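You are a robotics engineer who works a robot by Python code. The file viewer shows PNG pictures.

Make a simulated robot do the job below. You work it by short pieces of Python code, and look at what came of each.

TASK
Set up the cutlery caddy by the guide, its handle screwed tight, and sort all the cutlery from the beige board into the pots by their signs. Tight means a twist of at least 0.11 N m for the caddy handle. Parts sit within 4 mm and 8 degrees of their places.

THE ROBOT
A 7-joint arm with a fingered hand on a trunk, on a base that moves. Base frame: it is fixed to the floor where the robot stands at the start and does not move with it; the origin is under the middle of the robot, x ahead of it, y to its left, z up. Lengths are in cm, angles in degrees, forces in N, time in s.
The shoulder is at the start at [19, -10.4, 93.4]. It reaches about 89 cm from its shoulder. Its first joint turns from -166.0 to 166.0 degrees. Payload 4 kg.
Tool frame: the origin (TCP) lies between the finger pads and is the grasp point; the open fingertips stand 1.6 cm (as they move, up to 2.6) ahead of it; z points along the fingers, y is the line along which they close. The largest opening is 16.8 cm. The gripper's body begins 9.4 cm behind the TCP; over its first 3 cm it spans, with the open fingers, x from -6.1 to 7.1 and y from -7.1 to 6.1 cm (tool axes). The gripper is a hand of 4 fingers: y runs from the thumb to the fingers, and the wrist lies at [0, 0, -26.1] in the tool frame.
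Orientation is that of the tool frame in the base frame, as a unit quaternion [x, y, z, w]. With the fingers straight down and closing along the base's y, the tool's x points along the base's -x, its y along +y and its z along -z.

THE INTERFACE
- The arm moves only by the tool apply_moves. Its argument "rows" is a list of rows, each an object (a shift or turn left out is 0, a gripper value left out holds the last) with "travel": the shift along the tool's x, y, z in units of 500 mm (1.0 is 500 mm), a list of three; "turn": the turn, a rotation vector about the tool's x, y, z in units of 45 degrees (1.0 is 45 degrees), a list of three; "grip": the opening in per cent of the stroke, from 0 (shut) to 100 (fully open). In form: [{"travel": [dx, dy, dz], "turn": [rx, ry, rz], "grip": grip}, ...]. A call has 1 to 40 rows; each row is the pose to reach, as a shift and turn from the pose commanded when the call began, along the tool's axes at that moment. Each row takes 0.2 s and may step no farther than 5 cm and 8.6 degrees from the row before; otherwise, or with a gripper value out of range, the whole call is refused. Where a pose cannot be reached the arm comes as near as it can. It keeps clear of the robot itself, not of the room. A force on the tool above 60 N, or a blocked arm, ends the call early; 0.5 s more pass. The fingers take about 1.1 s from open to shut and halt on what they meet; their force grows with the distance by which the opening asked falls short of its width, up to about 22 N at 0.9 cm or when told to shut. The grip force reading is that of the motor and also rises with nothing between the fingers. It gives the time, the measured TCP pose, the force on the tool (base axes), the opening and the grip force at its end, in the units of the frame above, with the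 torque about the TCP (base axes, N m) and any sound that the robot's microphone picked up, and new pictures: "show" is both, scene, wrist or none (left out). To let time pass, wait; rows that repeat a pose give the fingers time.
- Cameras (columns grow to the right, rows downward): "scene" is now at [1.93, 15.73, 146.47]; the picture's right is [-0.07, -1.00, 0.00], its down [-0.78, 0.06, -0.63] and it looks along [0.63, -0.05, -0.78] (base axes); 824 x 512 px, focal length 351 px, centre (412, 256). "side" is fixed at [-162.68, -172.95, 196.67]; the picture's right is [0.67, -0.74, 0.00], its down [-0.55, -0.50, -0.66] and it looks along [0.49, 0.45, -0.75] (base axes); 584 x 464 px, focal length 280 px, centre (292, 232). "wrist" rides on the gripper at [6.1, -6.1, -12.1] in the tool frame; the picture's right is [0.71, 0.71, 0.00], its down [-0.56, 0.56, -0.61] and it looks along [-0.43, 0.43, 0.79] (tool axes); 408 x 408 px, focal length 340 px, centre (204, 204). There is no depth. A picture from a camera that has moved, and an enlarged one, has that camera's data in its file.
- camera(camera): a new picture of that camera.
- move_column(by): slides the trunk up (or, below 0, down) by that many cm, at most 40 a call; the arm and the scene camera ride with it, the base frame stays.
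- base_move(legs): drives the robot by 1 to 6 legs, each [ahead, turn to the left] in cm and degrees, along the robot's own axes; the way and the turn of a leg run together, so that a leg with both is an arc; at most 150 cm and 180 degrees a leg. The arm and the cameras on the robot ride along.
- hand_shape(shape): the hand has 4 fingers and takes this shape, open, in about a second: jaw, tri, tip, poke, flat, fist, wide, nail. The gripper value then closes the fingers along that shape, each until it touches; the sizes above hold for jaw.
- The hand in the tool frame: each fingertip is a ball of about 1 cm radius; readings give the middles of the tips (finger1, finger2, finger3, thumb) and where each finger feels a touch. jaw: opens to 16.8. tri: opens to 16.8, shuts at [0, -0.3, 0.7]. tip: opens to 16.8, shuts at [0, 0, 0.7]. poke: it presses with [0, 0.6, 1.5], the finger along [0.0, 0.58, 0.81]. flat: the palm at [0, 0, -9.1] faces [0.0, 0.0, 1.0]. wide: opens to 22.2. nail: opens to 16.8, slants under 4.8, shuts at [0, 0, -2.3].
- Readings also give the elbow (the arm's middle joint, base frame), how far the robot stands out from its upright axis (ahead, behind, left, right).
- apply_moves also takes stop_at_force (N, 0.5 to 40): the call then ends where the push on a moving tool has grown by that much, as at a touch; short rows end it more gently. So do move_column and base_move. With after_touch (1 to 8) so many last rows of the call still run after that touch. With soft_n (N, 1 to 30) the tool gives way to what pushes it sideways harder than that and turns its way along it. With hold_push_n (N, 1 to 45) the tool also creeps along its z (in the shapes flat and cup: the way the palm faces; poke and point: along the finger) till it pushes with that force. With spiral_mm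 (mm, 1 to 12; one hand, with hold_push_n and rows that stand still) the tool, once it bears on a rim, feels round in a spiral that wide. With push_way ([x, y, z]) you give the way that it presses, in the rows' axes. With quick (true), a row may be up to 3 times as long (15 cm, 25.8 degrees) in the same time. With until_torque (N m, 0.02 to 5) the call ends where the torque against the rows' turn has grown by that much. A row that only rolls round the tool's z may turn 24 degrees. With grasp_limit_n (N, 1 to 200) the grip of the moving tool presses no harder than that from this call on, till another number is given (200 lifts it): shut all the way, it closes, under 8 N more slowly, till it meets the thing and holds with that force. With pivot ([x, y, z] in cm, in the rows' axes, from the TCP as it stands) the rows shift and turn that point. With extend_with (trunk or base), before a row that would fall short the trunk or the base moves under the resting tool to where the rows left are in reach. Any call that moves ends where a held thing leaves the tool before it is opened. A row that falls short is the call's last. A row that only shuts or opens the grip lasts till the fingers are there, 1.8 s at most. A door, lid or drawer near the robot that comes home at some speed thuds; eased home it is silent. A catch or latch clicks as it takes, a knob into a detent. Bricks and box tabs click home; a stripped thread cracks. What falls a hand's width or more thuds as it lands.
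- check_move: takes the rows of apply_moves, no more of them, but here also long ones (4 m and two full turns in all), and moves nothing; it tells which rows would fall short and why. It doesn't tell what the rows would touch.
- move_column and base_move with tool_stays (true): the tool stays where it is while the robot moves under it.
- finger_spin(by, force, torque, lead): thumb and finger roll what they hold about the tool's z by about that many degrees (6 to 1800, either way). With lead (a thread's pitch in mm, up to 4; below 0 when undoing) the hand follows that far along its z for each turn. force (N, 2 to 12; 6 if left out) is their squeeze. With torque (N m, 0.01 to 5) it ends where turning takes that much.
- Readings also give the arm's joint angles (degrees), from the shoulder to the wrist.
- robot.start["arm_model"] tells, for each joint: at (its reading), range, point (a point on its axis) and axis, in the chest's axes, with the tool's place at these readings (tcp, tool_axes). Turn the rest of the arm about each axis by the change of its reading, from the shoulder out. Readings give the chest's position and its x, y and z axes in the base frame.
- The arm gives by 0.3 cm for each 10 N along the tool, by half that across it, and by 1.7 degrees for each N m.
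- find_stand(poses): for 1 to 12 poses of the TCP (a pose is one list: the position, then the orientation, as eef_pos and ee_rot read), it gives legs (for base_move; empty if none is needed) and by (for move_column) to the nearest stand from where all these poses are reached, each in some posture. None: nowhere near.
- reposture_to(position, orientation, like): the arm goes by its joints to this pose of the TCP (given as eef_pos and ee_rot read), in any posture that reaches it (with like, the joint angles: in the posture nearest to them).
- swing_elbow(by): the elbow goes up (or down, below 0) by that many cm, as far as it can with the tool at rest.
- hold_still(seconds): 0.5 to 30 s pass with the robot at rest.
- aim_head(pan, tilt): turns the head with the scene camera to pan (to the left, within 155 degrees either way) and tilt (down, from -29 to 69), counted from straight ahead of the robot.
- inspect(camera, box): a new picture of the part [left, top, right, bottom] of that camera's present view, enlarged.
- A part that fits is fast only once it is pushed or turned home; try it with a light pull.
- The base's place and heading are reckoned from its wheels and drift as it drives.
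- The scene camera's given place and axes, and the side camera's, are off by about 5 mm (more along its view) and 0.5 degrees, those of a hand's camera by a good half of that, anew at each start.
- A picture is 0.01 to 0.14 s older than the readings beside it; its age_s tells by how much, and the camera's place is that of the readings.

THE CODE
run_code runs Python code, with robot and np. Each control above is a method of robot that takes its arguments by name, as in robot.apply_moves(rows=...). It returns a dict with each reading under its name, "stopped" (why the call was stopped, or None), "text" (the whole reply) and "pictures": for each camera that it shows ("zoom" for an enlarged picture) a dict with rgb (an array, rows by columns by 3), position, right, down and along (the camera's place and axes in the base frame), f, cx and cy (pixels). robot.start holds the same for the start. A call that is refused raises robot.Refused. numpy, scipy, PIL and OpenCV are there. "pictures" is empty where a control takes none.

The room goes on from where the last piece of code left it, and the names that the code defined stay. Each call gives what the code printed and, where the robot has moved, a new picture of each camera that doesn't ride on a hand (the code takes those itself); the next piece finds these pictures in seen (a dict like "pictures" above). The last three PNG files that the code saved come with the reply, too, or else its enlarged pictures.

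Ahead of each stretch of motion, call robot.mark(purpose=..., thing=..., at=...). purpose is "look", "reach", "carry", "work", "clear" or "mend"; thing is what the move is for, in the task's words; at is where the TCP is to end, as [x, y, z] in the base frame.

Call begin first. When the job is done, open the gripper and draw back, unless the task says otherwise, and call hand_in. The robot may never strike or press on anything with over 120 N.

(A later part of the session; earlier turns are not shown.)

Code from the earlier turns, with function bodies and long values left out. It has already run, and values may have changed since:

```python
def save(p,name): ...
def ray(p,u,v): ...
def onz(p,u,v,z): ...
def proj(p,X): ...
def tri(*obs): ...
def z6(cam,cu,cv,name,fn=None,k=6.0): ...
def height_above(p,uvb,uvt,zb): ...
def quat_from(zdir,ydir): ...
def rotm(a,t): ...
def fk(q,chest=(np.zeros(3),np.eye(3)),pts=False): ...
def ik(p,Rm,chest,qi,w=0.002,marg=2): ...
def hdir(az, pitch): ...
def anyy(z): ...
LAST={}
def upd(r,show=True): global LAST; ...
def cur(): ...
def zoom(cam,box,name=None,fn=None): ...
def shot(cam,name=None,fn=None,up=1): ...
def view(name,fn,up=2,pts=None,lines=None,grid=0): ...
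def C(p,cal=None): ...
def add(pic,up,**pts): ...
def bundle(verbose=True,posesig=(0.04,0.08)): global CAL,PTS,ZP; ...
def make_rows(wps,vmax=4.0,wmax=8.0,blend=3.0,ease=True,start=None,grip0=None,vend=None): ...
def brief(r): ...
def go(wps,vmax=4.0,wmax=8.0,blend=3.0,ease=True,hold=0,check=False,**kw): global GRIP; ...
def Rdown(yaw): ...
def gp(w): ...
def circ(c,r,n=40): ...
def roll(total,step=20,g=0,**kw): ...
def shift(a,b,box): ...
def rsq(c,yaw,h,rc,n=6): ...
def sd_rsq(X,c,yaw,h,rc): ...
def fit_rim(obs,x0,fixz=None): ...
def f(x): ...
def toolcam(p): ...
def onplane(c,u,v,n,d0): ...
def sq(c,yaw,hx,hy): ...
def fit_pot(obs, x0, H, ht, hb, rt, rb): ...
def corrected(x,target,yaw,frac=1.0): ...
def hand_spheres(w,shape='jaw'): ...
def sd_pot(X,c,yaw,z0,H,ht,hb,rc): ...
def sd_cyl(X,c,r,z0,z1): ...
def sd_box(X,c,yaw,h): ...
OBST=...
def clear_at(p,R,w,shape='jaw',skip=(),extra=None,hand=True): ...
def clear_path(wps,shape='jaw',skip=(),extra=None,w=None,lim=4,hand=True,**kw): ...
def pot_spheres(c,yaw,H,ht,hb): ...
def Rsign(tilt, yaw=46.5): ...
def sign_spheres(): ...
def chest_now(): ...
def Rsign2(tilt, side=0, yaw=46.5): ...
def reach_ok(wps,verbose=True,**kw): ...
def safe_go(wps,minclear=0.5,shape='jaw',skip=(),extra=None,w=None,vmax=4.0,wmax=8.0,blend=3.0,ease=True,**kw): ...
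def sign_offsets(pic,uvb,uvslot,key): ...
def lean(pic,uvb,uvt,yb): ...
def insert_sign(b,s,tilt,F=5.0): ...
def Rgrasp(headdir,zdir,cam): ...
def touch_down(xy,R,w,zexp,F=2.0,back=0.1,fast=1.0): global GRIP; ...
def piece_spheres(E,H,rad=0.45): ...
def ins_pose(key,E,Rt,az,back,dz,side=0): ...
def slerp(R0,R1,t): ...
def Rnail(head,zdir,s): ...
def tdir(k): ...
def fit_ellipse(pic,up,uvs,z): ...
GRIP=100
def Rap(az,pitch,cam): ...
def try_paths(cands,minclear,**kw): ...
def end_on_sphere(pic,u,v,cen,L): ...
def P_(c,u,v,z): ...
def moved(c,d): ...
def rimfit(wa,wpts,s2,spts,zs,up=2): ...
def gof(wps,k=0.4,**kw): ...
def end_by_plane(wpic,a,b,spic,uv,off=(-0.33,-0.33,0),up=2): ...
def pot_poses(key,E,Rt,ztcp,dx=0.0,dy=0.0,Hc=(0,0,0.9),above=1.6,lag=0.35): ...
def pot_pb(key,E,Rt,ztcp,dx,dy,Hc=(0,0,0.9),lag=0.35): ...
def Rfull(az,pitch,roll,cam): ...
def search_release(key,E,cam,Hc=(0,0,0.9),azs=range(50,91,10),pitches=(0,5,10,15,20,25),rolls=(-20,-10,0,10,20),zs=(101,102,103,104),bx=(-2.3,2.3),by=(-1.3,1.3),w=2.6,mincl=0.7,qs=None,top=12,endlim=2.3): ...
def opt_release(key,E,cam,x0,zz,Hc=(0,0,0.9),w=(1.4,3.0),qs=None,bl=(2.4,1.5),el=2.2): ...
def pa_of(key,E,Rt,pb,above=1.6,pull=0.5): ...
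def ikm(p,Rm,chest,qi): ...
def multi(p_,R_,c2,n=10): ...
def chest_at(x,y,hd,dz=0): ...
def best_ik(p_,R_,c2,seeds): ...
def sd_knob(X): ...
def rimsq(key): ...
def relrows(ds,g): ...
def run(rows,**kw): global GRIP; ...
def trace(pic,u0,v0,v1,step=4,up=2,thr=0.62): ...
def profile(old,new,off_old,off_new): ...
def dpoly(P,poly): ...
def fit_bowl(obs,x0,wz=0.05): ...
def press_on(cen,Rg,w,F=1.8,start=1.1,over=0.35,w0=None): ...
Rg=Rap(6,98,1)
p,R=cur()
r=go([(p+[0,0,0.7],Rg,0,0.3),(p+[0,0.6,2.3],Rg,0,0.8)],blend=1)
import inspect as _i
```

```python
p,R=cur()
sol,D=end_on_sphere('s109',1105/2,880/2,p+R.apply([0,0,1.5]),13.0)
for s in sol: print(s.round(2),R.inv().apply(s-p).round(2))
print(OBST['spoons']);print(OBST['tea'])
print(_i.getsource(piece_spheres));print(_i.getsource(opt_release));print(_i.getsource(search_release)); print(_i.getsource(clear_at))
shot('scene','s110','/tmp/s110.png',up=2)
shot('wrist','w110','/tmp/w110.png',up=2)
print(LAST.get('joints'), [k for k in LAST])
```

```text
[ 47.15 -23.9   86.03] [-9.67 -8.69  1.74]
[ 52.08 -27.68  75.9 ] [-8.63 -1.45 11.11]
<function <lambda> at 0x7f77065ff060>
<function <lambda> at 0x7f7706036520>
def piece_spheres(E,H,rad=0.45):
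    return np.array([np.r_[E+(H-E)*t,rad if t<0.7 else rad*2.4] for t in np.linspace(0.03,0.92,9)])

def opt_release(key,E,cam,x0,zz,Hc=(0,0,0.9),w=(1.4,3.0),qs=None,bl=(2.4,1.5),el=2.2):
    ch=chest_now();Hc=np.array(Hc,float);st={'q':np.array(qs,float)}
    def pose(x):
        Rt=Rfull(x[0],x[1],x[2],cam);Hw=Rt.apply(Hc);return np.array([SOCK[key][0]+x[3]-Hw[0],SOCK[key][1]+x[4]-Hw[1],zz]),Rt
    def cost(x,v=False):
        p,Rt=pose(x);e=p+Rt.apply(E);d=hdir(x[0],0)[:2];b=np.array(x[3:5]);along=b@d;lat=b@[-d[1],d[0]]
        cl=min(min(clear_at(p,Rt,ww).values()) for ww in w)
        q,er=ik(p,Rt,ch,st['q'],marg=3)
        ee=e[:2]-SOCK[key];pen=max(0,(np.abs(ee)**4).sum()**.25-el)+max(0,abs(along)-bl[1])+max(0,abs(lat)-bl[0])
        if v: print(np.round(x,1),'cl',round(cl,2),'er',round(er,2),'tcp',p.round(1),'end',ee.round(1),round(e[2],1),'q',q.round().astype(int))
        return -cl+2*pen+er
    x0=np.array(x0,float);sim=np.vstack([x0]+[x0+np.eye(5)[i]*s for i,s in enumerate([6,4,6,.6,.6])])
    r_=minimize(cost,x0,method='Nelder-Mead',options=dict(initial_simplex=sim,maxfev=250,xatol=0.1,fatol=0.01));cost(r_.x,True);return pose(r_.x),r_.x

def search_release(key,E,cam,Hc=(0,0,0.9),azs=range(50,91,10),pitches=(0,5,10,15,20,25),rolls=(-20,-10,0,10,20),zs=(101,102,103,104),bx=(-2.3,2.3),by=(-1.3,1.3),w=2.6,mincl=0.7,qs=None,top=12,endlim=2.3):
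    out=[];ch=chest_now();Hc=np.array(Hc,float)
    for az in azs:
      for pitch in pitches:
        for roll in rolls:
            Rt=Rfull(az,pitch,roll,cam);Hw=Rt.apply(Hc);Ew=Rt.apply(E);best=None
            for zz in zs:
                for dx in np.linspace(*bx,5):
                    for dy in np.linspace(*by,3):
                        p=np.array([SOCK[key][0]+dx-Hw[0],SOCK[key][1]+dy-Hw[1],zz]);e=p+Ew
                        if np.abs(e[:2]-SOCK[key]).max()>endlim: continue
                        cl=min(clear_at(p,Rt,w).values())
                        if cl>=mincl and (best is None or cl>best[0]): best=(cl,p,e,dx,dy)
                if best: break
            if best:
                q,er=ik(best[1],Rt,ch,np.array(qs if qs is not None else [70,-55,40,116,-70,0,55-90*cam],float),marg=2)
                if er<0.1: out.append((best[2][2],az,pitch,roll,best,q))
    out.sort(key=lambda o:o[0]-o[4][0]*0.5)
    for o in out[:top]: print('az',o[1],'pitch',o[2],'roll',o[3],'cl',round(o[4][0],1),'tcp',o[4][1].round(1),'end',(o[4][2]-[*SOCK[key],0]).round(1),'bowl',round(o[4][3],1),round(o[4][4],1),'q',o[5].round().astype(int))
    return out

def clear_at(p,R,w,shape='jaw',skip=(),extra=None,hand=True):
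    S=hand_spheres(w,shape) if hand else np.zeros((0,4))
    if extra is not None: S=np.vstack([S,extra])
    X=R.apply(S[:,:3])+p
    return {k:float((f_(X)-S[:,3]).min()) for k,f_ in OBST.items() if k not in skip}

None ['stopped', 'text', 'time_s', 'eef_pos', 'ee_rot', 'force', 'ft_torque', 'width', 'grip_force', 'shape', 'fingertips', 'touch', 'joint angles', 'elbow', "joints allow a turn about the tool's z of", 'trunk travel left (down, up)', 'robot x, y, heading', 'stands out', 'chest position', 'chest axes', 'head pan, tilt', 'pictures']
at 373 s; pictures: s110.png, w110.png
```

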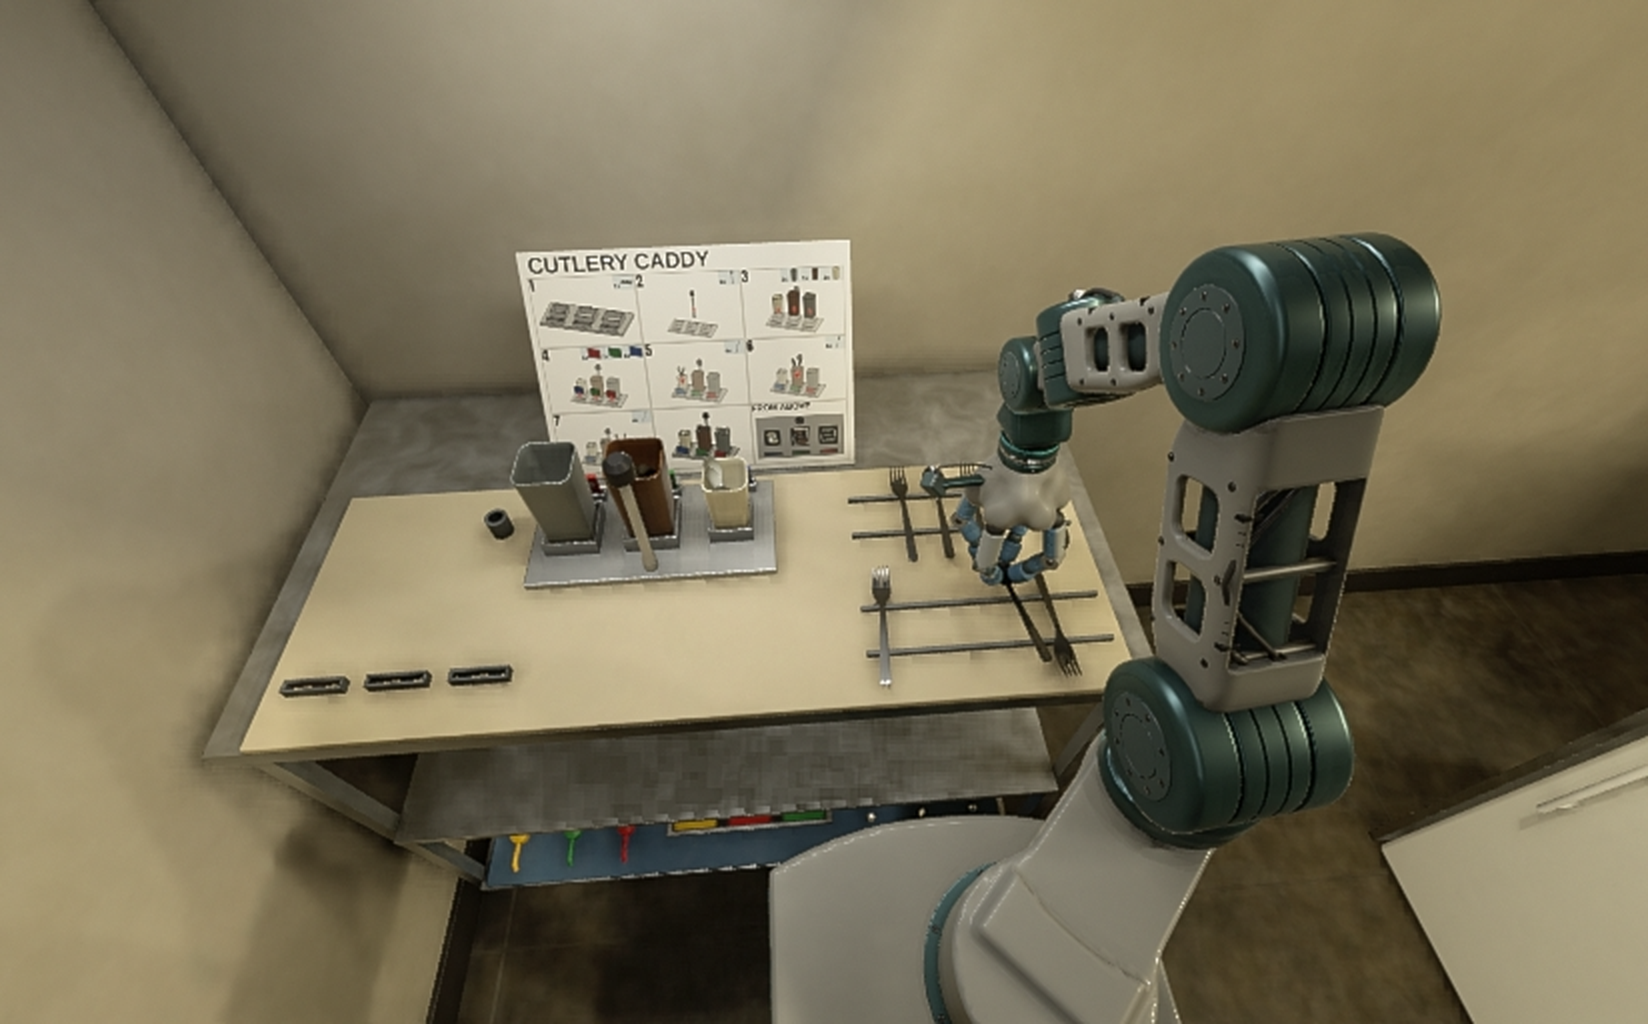

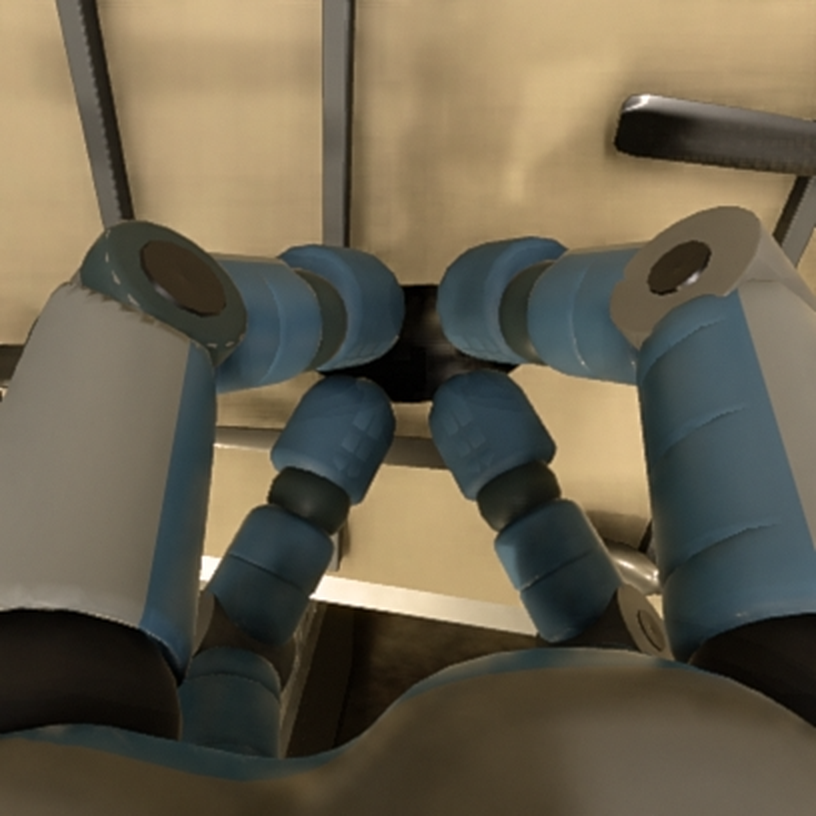

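```python
E=np.array([-9.67,-8.69,1.74]);Hc=(0,0,1.5)
z6('scene',322,238,'s110p');view('s110p','/tmp/a.png',up=2)
print(LAST['joint angles'])
ch=chest_now()
for az,pitch in [(88,10),(90,12),(85,15),(90,8),(80,12)]:
    Rt=Rap(az,pitch,1)
    pa,pb=pot_poses('M',E,Rt,101.4,dx=0.8,dy=-0.3,Hc=Hc,above=2.6)
    for nm,pp in(('pa',pa),('pb',pb)):
        q,er=ik(pp,Rt,ch,np.array([70,-55,40,116,-70,0,-35],float),marg=2)
        cl=clear_at(pp,Rt,3.2)
        print(az,pitch,nm,q.round().astype(int),round(er,2),{k:round(v,1) for k,v in cl.items() if v<2.5})
```

```text
[46.5, -52.1, 20.9, 119.6, -1.0, 47.4, 46.6]
tilt 9.4 end at release [ 1.  -1.1 88.3] pa [ 69.9  21.  111.5] pb [ 70.1  20.3 101.4]
88 10 pa [ 34 -49  37  89 -69  -3  11] 0.0 {}
88 10 pb [ 34 -49  51  91 -71  -7  -4] 0.0 {'rod': 2.0, 'knob': 1.1, 'brown': 1.6, 'spoons': -0.4}
tilt 11.4 end at release [ 1.1 -1.2 88.3] pa [ 69.9  21.5 111.5] pb [ 70.1  20.5 101.4]
90 12 pa [ 32 -47  38  86 -69   1  13] 0.0 {}
90 12 pb [ 33 -47  50  89 -71  -4  -2] 0.0 {'rod': 2.1, 'knob': 1.1, 'brown': 1.7, 'spoons': -0.4}
tilt 14.3 end at release [ 1.  -1.5 88.4] pa [ 70.   22.2 111.4] pb [ 70.2  21.  101.4]
85 15 pa [ 33 -52  32  91 -61  -1  15] 0.0 {}
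85 15 pb [ 34 -52  45  95 -63  -8   0] 0.0 {'rod': 1.7, 'knob': 0.7, 'brown': 1.8, 'spoons': -0.3}
tilt 7.6 end at release [ 1.1 -0.9 88.3] pa [ 69.9  20.6 111.5] pb [ 70.1  20.  101.4]
90 8 pa [ 33 -47  40  87 -73  -3  10] 0.0 {}
90 8 pb [ 33 -47  54  88 -75  -6  -5] 0.0 {'rod': 2.2, 'knob': 1.3, 'brown': 1.5, 'spoons': -0.4}
tilt 11.4 end at release [ 0.9 -1.3 88.3] pa [ 70.   21.6 111.5] pb [ 70.1  20.6 101.4]
80 12 pa [ 36 -56  30  98 -57  -9  13] 0.0 {}
80 12 pb [ 36 -55  44 101 -62 -16  -2] 0.0 {'rod': 1.5, 'knob': 0.6, 'brown': 1.7, 'spoons': -0.4}
at 373 s; pictures: a.png
```

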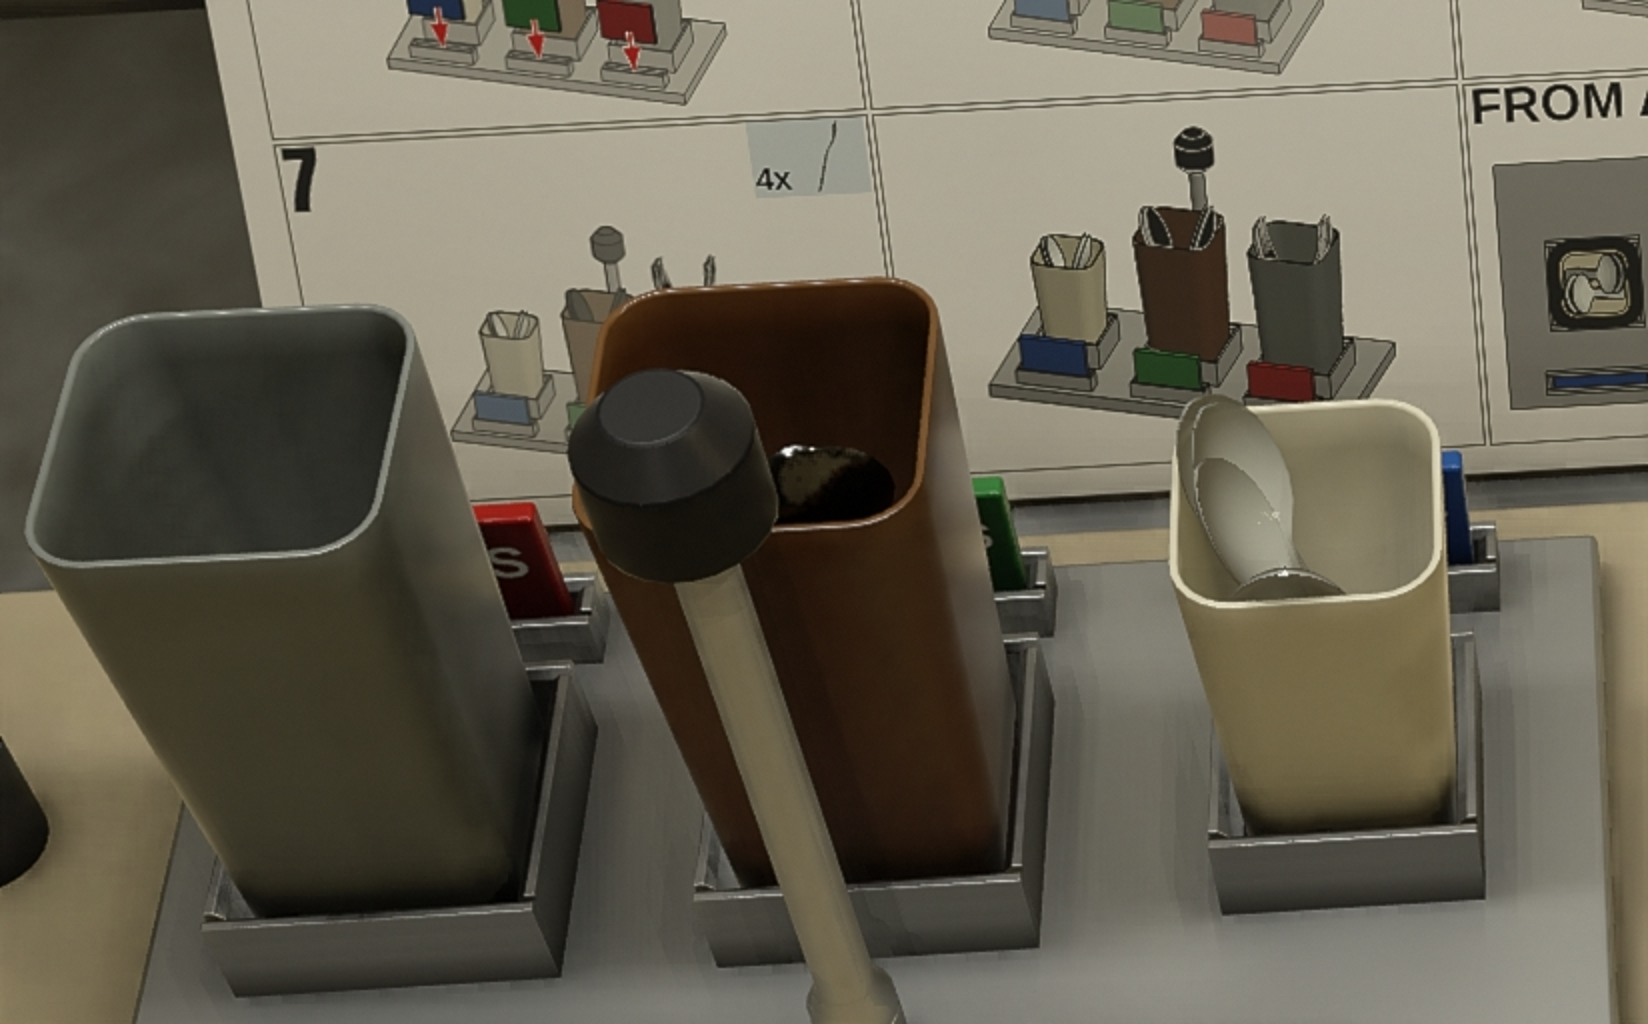

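```python
Rt=Rap(90,12,1)
pa,pb=pot_poses('M',E,Rt,101.6,dx=0.8,dy=-0.1,Hc=Hc,above=2.6)
p,R=cur();ex=piece_spheres(E,np.array(Hc,float))
g=0
wps=[(p+[0,0.3,2.5],R,g,1.2),(np.array([60,-13,95.]),Rap(35,75,1),g,3.0),(np.array([65,4,107.]),Rap(75,38,1),g,3.0),(pa+[-0.3,-4,0.8],Rap(88,16,1),g,2.2),(pa,Rt,g,1.2)]
print(reach_ok(wps,wmax=6.5),clear_path(wps,extra=ex,w=2.3,wmax=6.5))
print(GRIP)
```

```text
tilt 11.4 end at release [ 1.1 -1.  88.5] pa [ 69.9  21.7 111.5] pb [ 70.1  20.8 101.6]
28 rows; clearances: {'table': (2.5, 0), 'brown': (2.5, 27), 'spoons': (0.1, 27)}
True 0.1
0.0
at 373 s; pictures: scene, side
```

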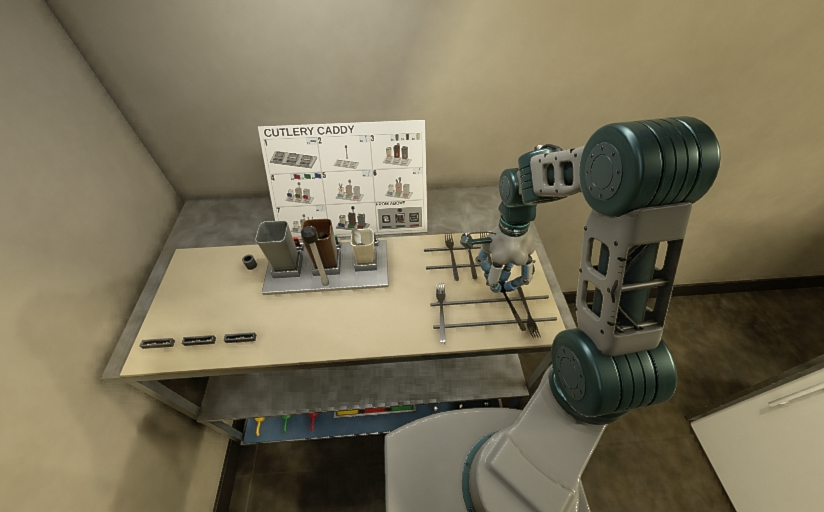

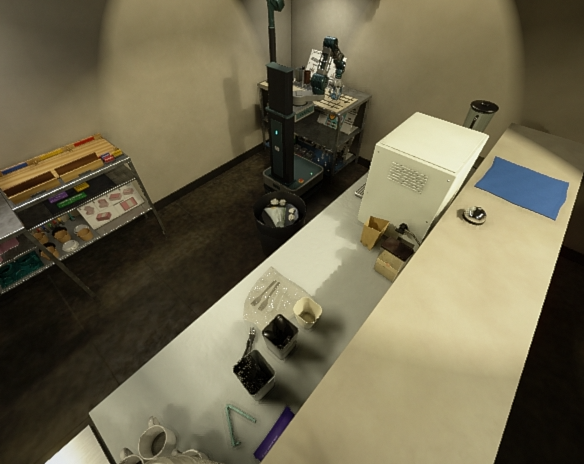

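```python
robot.mark(purpose='carry',thing='spoon',at=pb.tolist())
r=go(wps,wmax=6.5)
print(r['touch'])
u,v=proj(C(shot('scene','s111')),pa+Rt.apply(E)+[0,0,5])
z6('scene',u,v,'s111z',k=4);p,R=cur()
view('s111z','/tmp/a.png',up=2,pts=[p+R.apply(E),p+R.apply(Hc)])
shot('wrist','w111','/tmp/b.png',up=2)
```

```text
t 379.2 pos [ 69.8   21.78 111.15] z [ 0.    0.98 -0.21] y [0.71 0.15 0.69] | F [1.0, -0.7, 0.1] T [0.0, 0.04, 0.01] w 2.42 gf 4.7 | q [32.0, -48.1, 37.8, 85.6, -68.7, 0.7, 13.5] | stop: None
    touch: [[2.16, 0.27, 1.4], [0.28, 1.96, 1.51], [-2.04, -0.11, 1.59], [-0.63, -2.07, 1.48]]
    joints allow a turn about the tool's z of: [170.0, -220.0]
[[2.16, 0.27, 1.4], [0.28, 1.96, 1.51], [-2.04, -0.11, 1.59], [-0.63, -2.07, 1.48]]
at 379 s; pictures: scene, side, a.png, b.png
```

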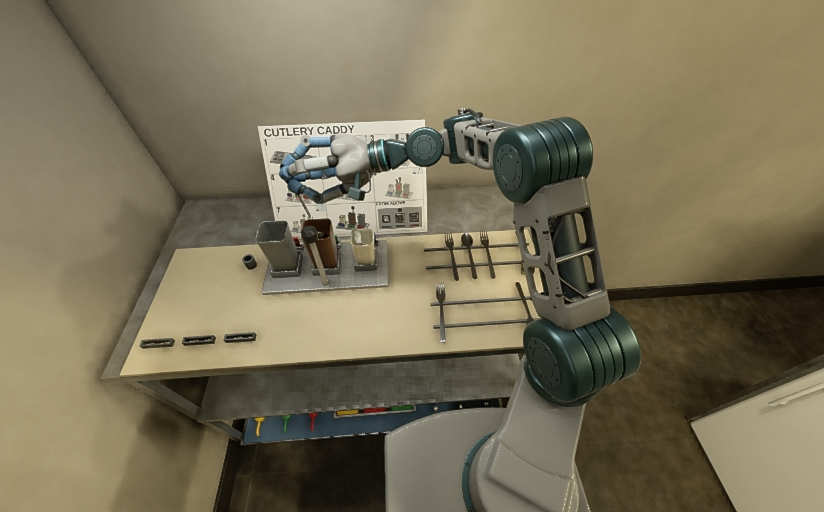

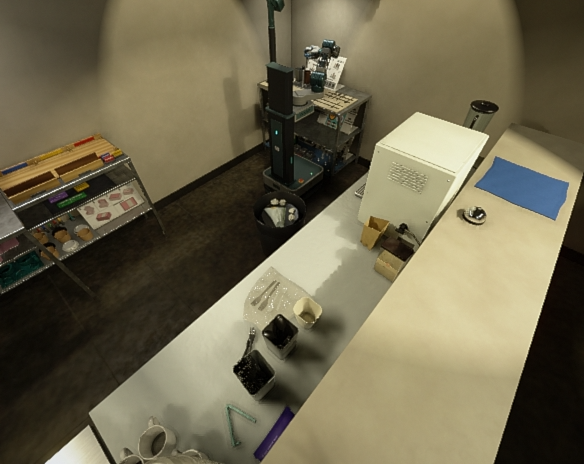

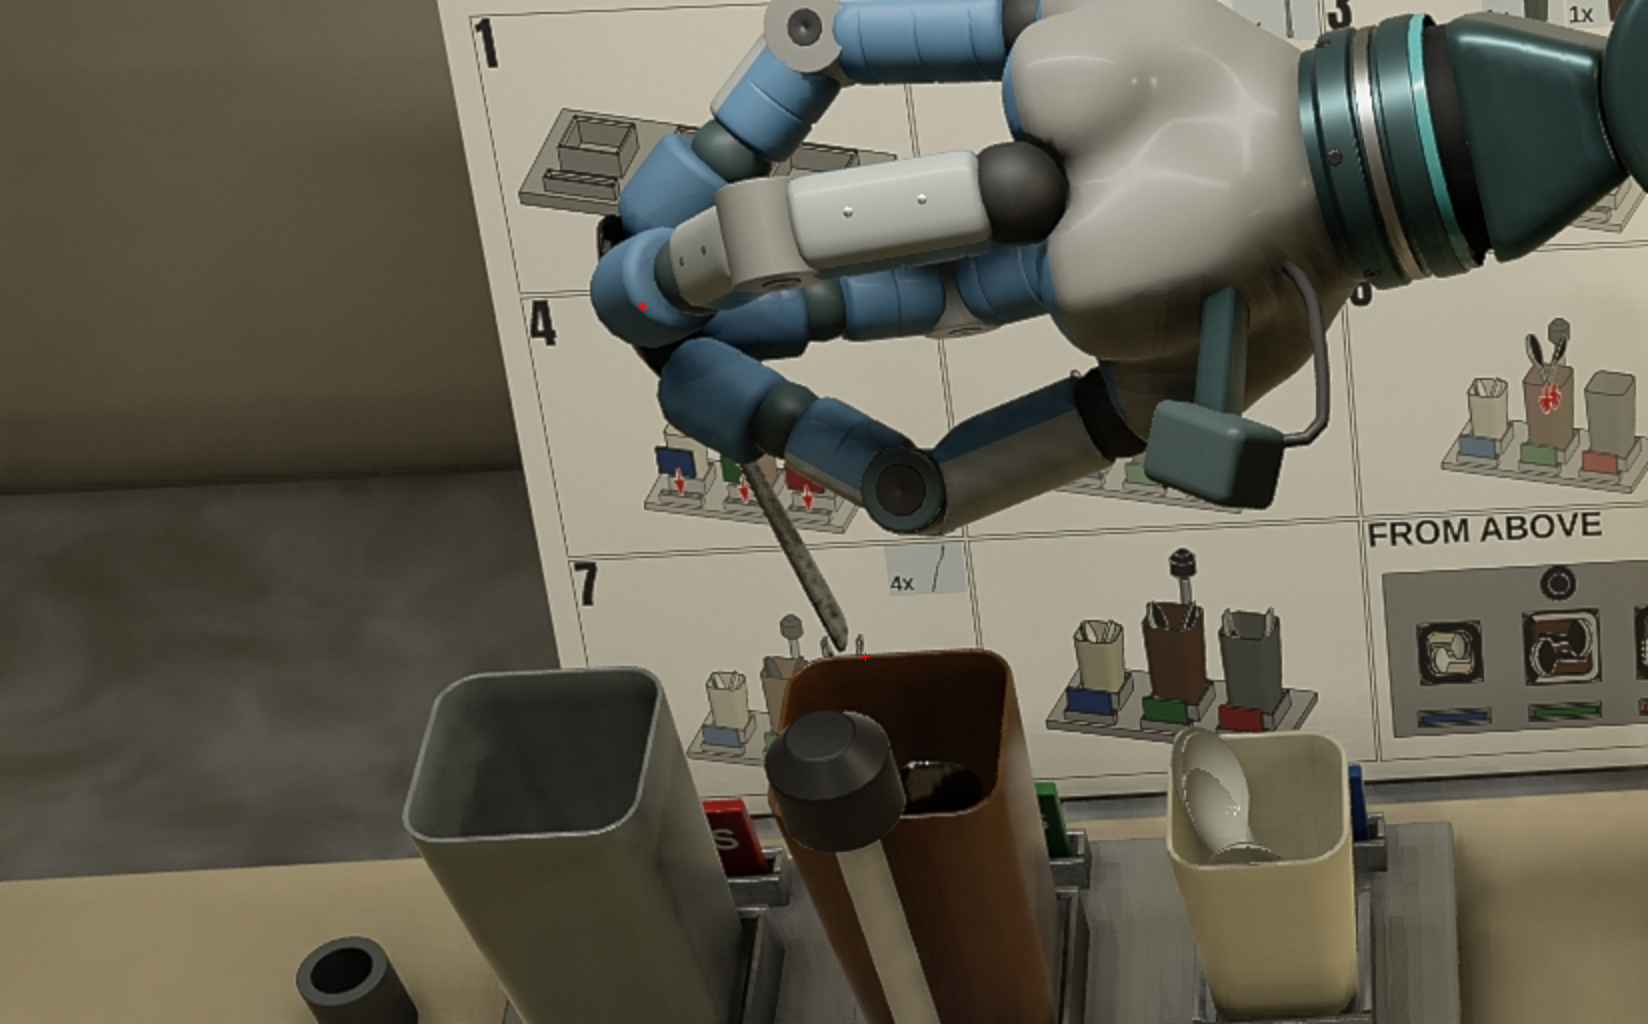

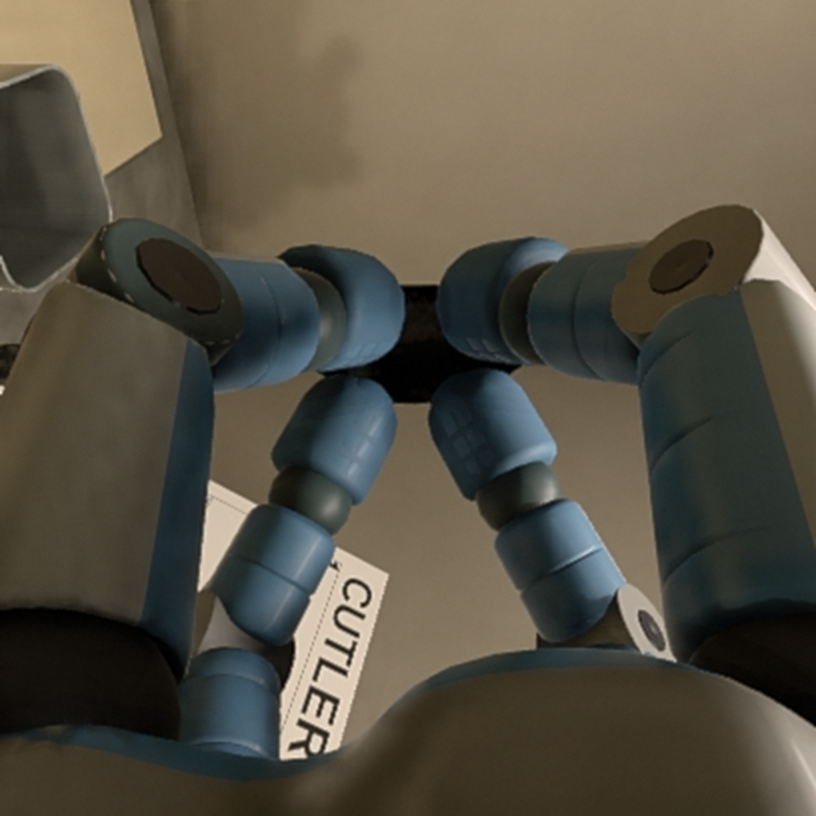

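```python
pb2=pb+[0,-0.15,0]
r=go([(pb2,Rt,0,1.2)],stop_at_force=2.5)
z6('scene',322,225,'s112z',k=4);view('s112z','/tmp/a.png',up=2)
```

```text
t 383.6 pos [ 70.18  20.7  101.58] z [-0.    0.98 -0.21] y [0.7  0.15 0.69] | F [-0.1, -0.9, 0.1] T [0.03, -0.01, 0.0] w 2.42 gf 4.4 | q [33.5, -48.1, 50.4, 87.4, -70.4, -3.3, -0.8] | stop: None
    touch: [[2.09, 0.29, 1.48], [0.18, 1.96, 1.58], [-2.08, -0.19, 1.61], [-0.57, -1.99, 1.48]]
    joints allow a turn about the tool's z of: [180.0, -210.0]
at 384 s; pictures: scene, side, a.png
```

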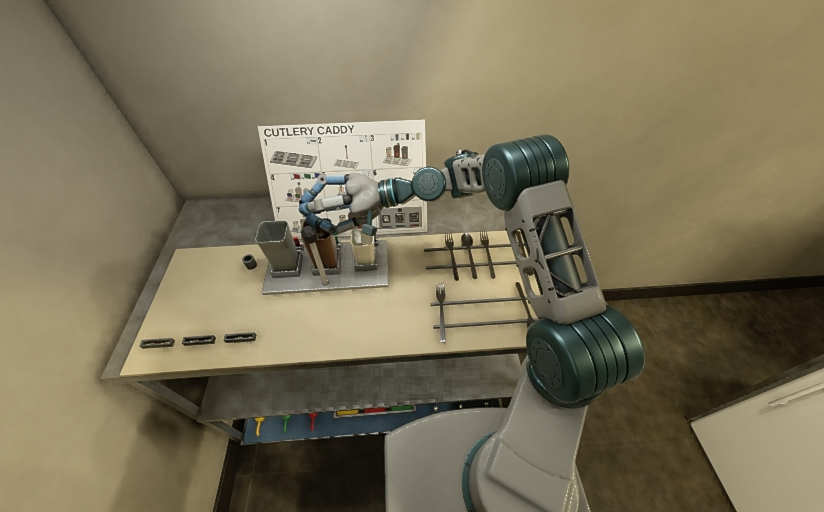

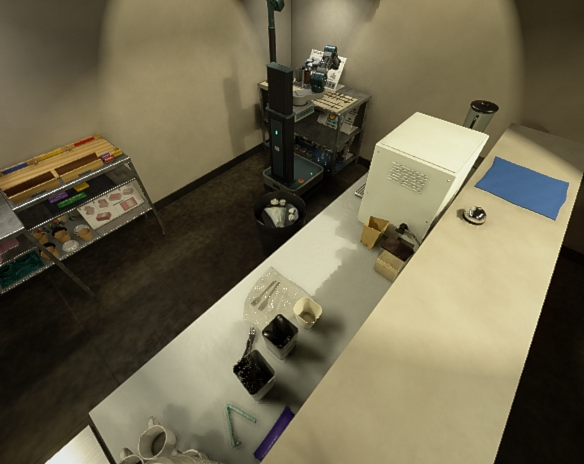

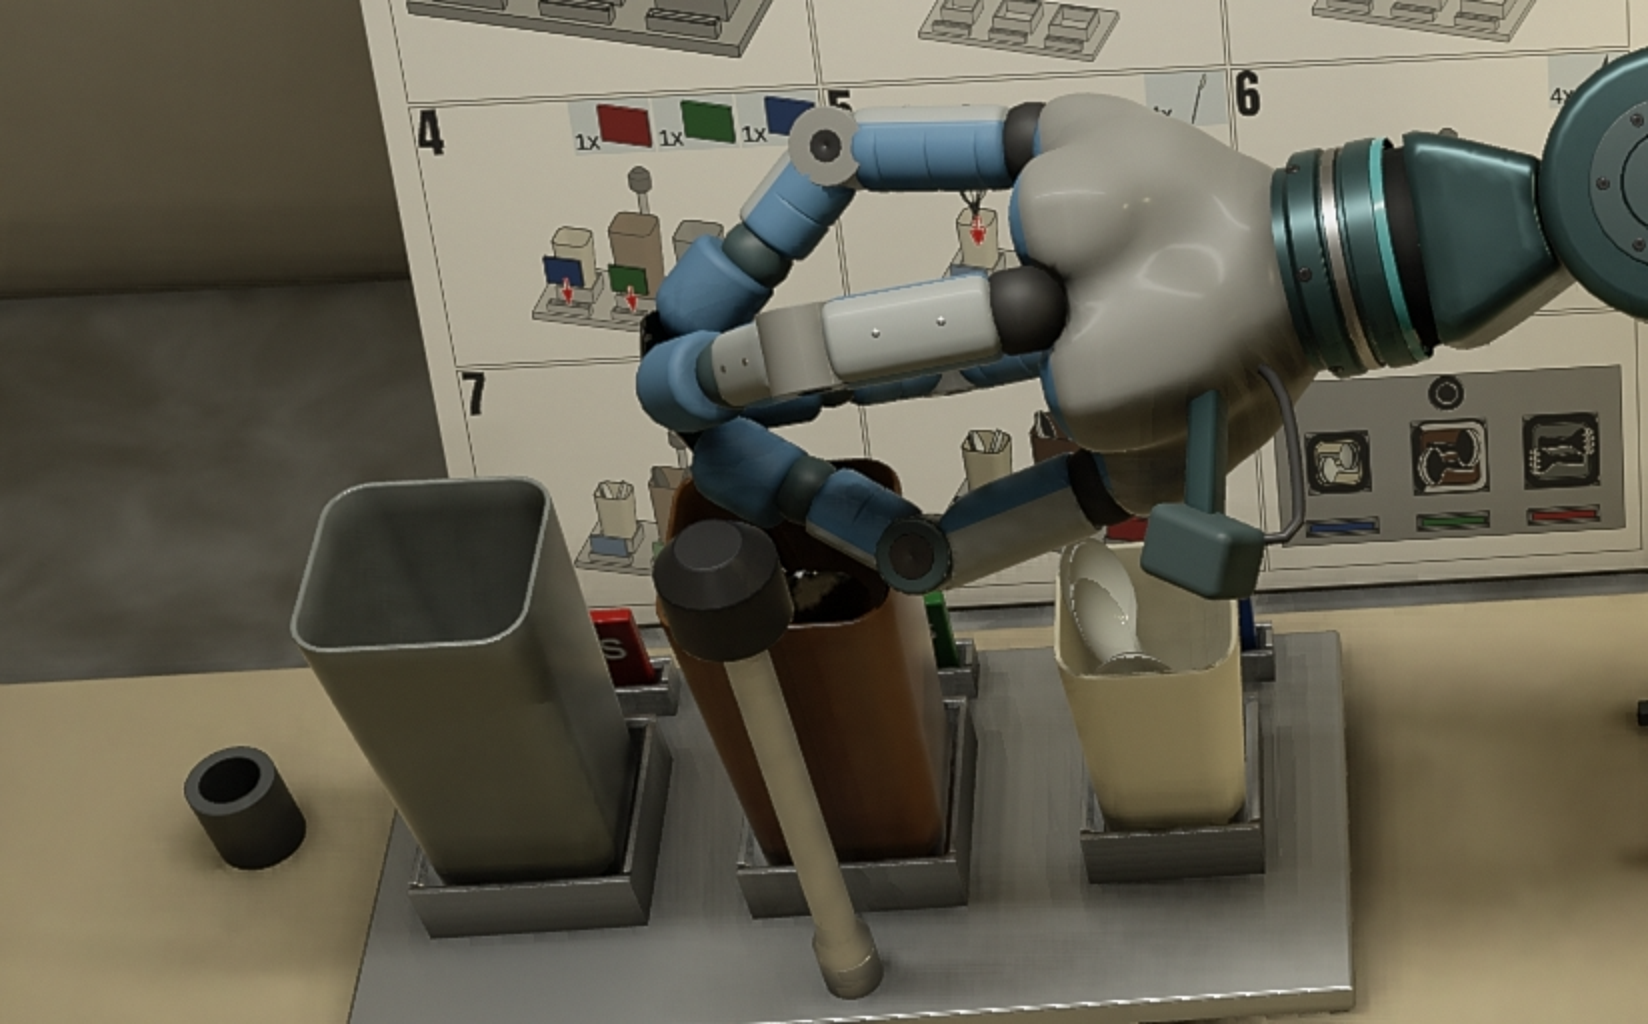

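```python
robot.mark(purpose='clear',thing='spoon',at=(pb2+[0,0,0.5]).tolist())
r=run(relrows([[0,0,0.1],[0,0,0.3],[0,0,0.5],[0,0,0.5]],gp(3.5)))
print(r['touch'])
z6('scene',322,225,'s113z',k=5);view('s113z','/tmp/a.png',up=2)
z6('scene',478,255,'s113f');view('s113f','/tmp/b.png',up=2)
```

```text
t 384.7 pos [ 70.26  20.49 102.22] z [-0.    0.98 -0.21] y [0.7  0.15 0.69] | F [-0.3, 0.7, 0.8] T [0.0, -0.02, -0.02] w 3.54 gf 0.0 | q [33.4, -48.0, 49.7, 87.4, -70.3, -3.0, 0.0] | stop: None
    joints allow a turn about the tool's z of: [180.0, -210.0]
[[2.74, 0.0, 0.76], [0.01, 2.71, 0.71], [-2.69, -0.01, 0.62], [-0.06, -2.75, 0.58]]
Traceback (most recent call last):
  File "code195", line 4, in <module>
    print(r['touch'])
          ~^^^^^^^^^
KeyError: 'touch'
at 385 s; pictures: scene, side
```

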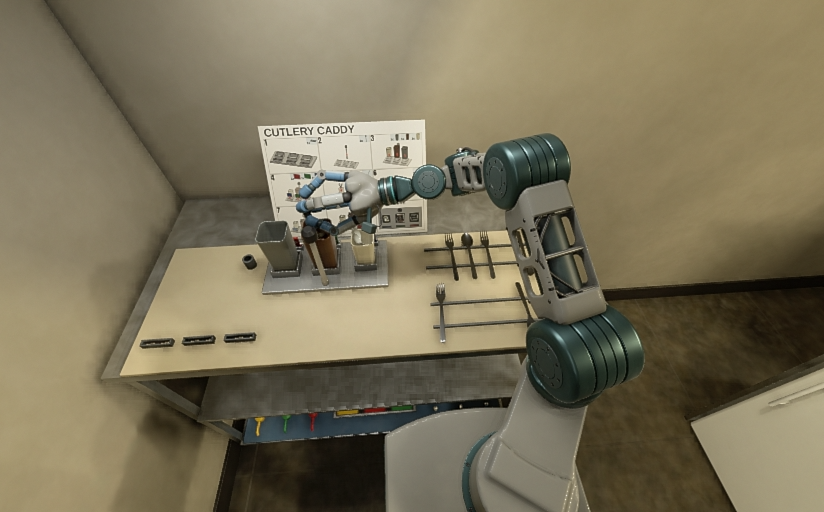

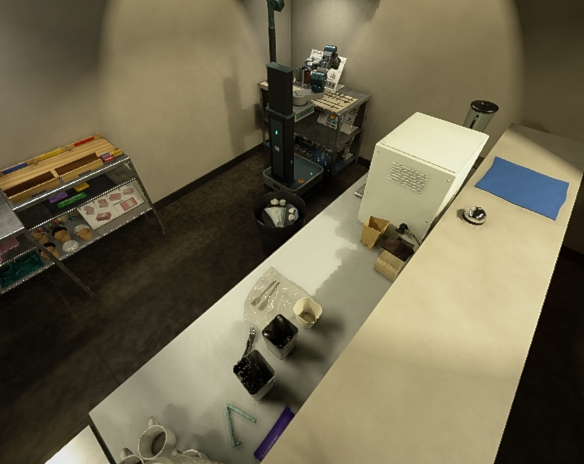

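```python
z6('scene',322,225,'s113z',k=5);view('s113z','/tmp/a.png',up=2)
z6('scene',478,255,'s113f');view('s113f','/tmp/b.png',up=2)
shot('wrist','w113','/tmp/c.png',up=2)
```

```text
at 385 s; pictures: a.png, b.png, c.png
```

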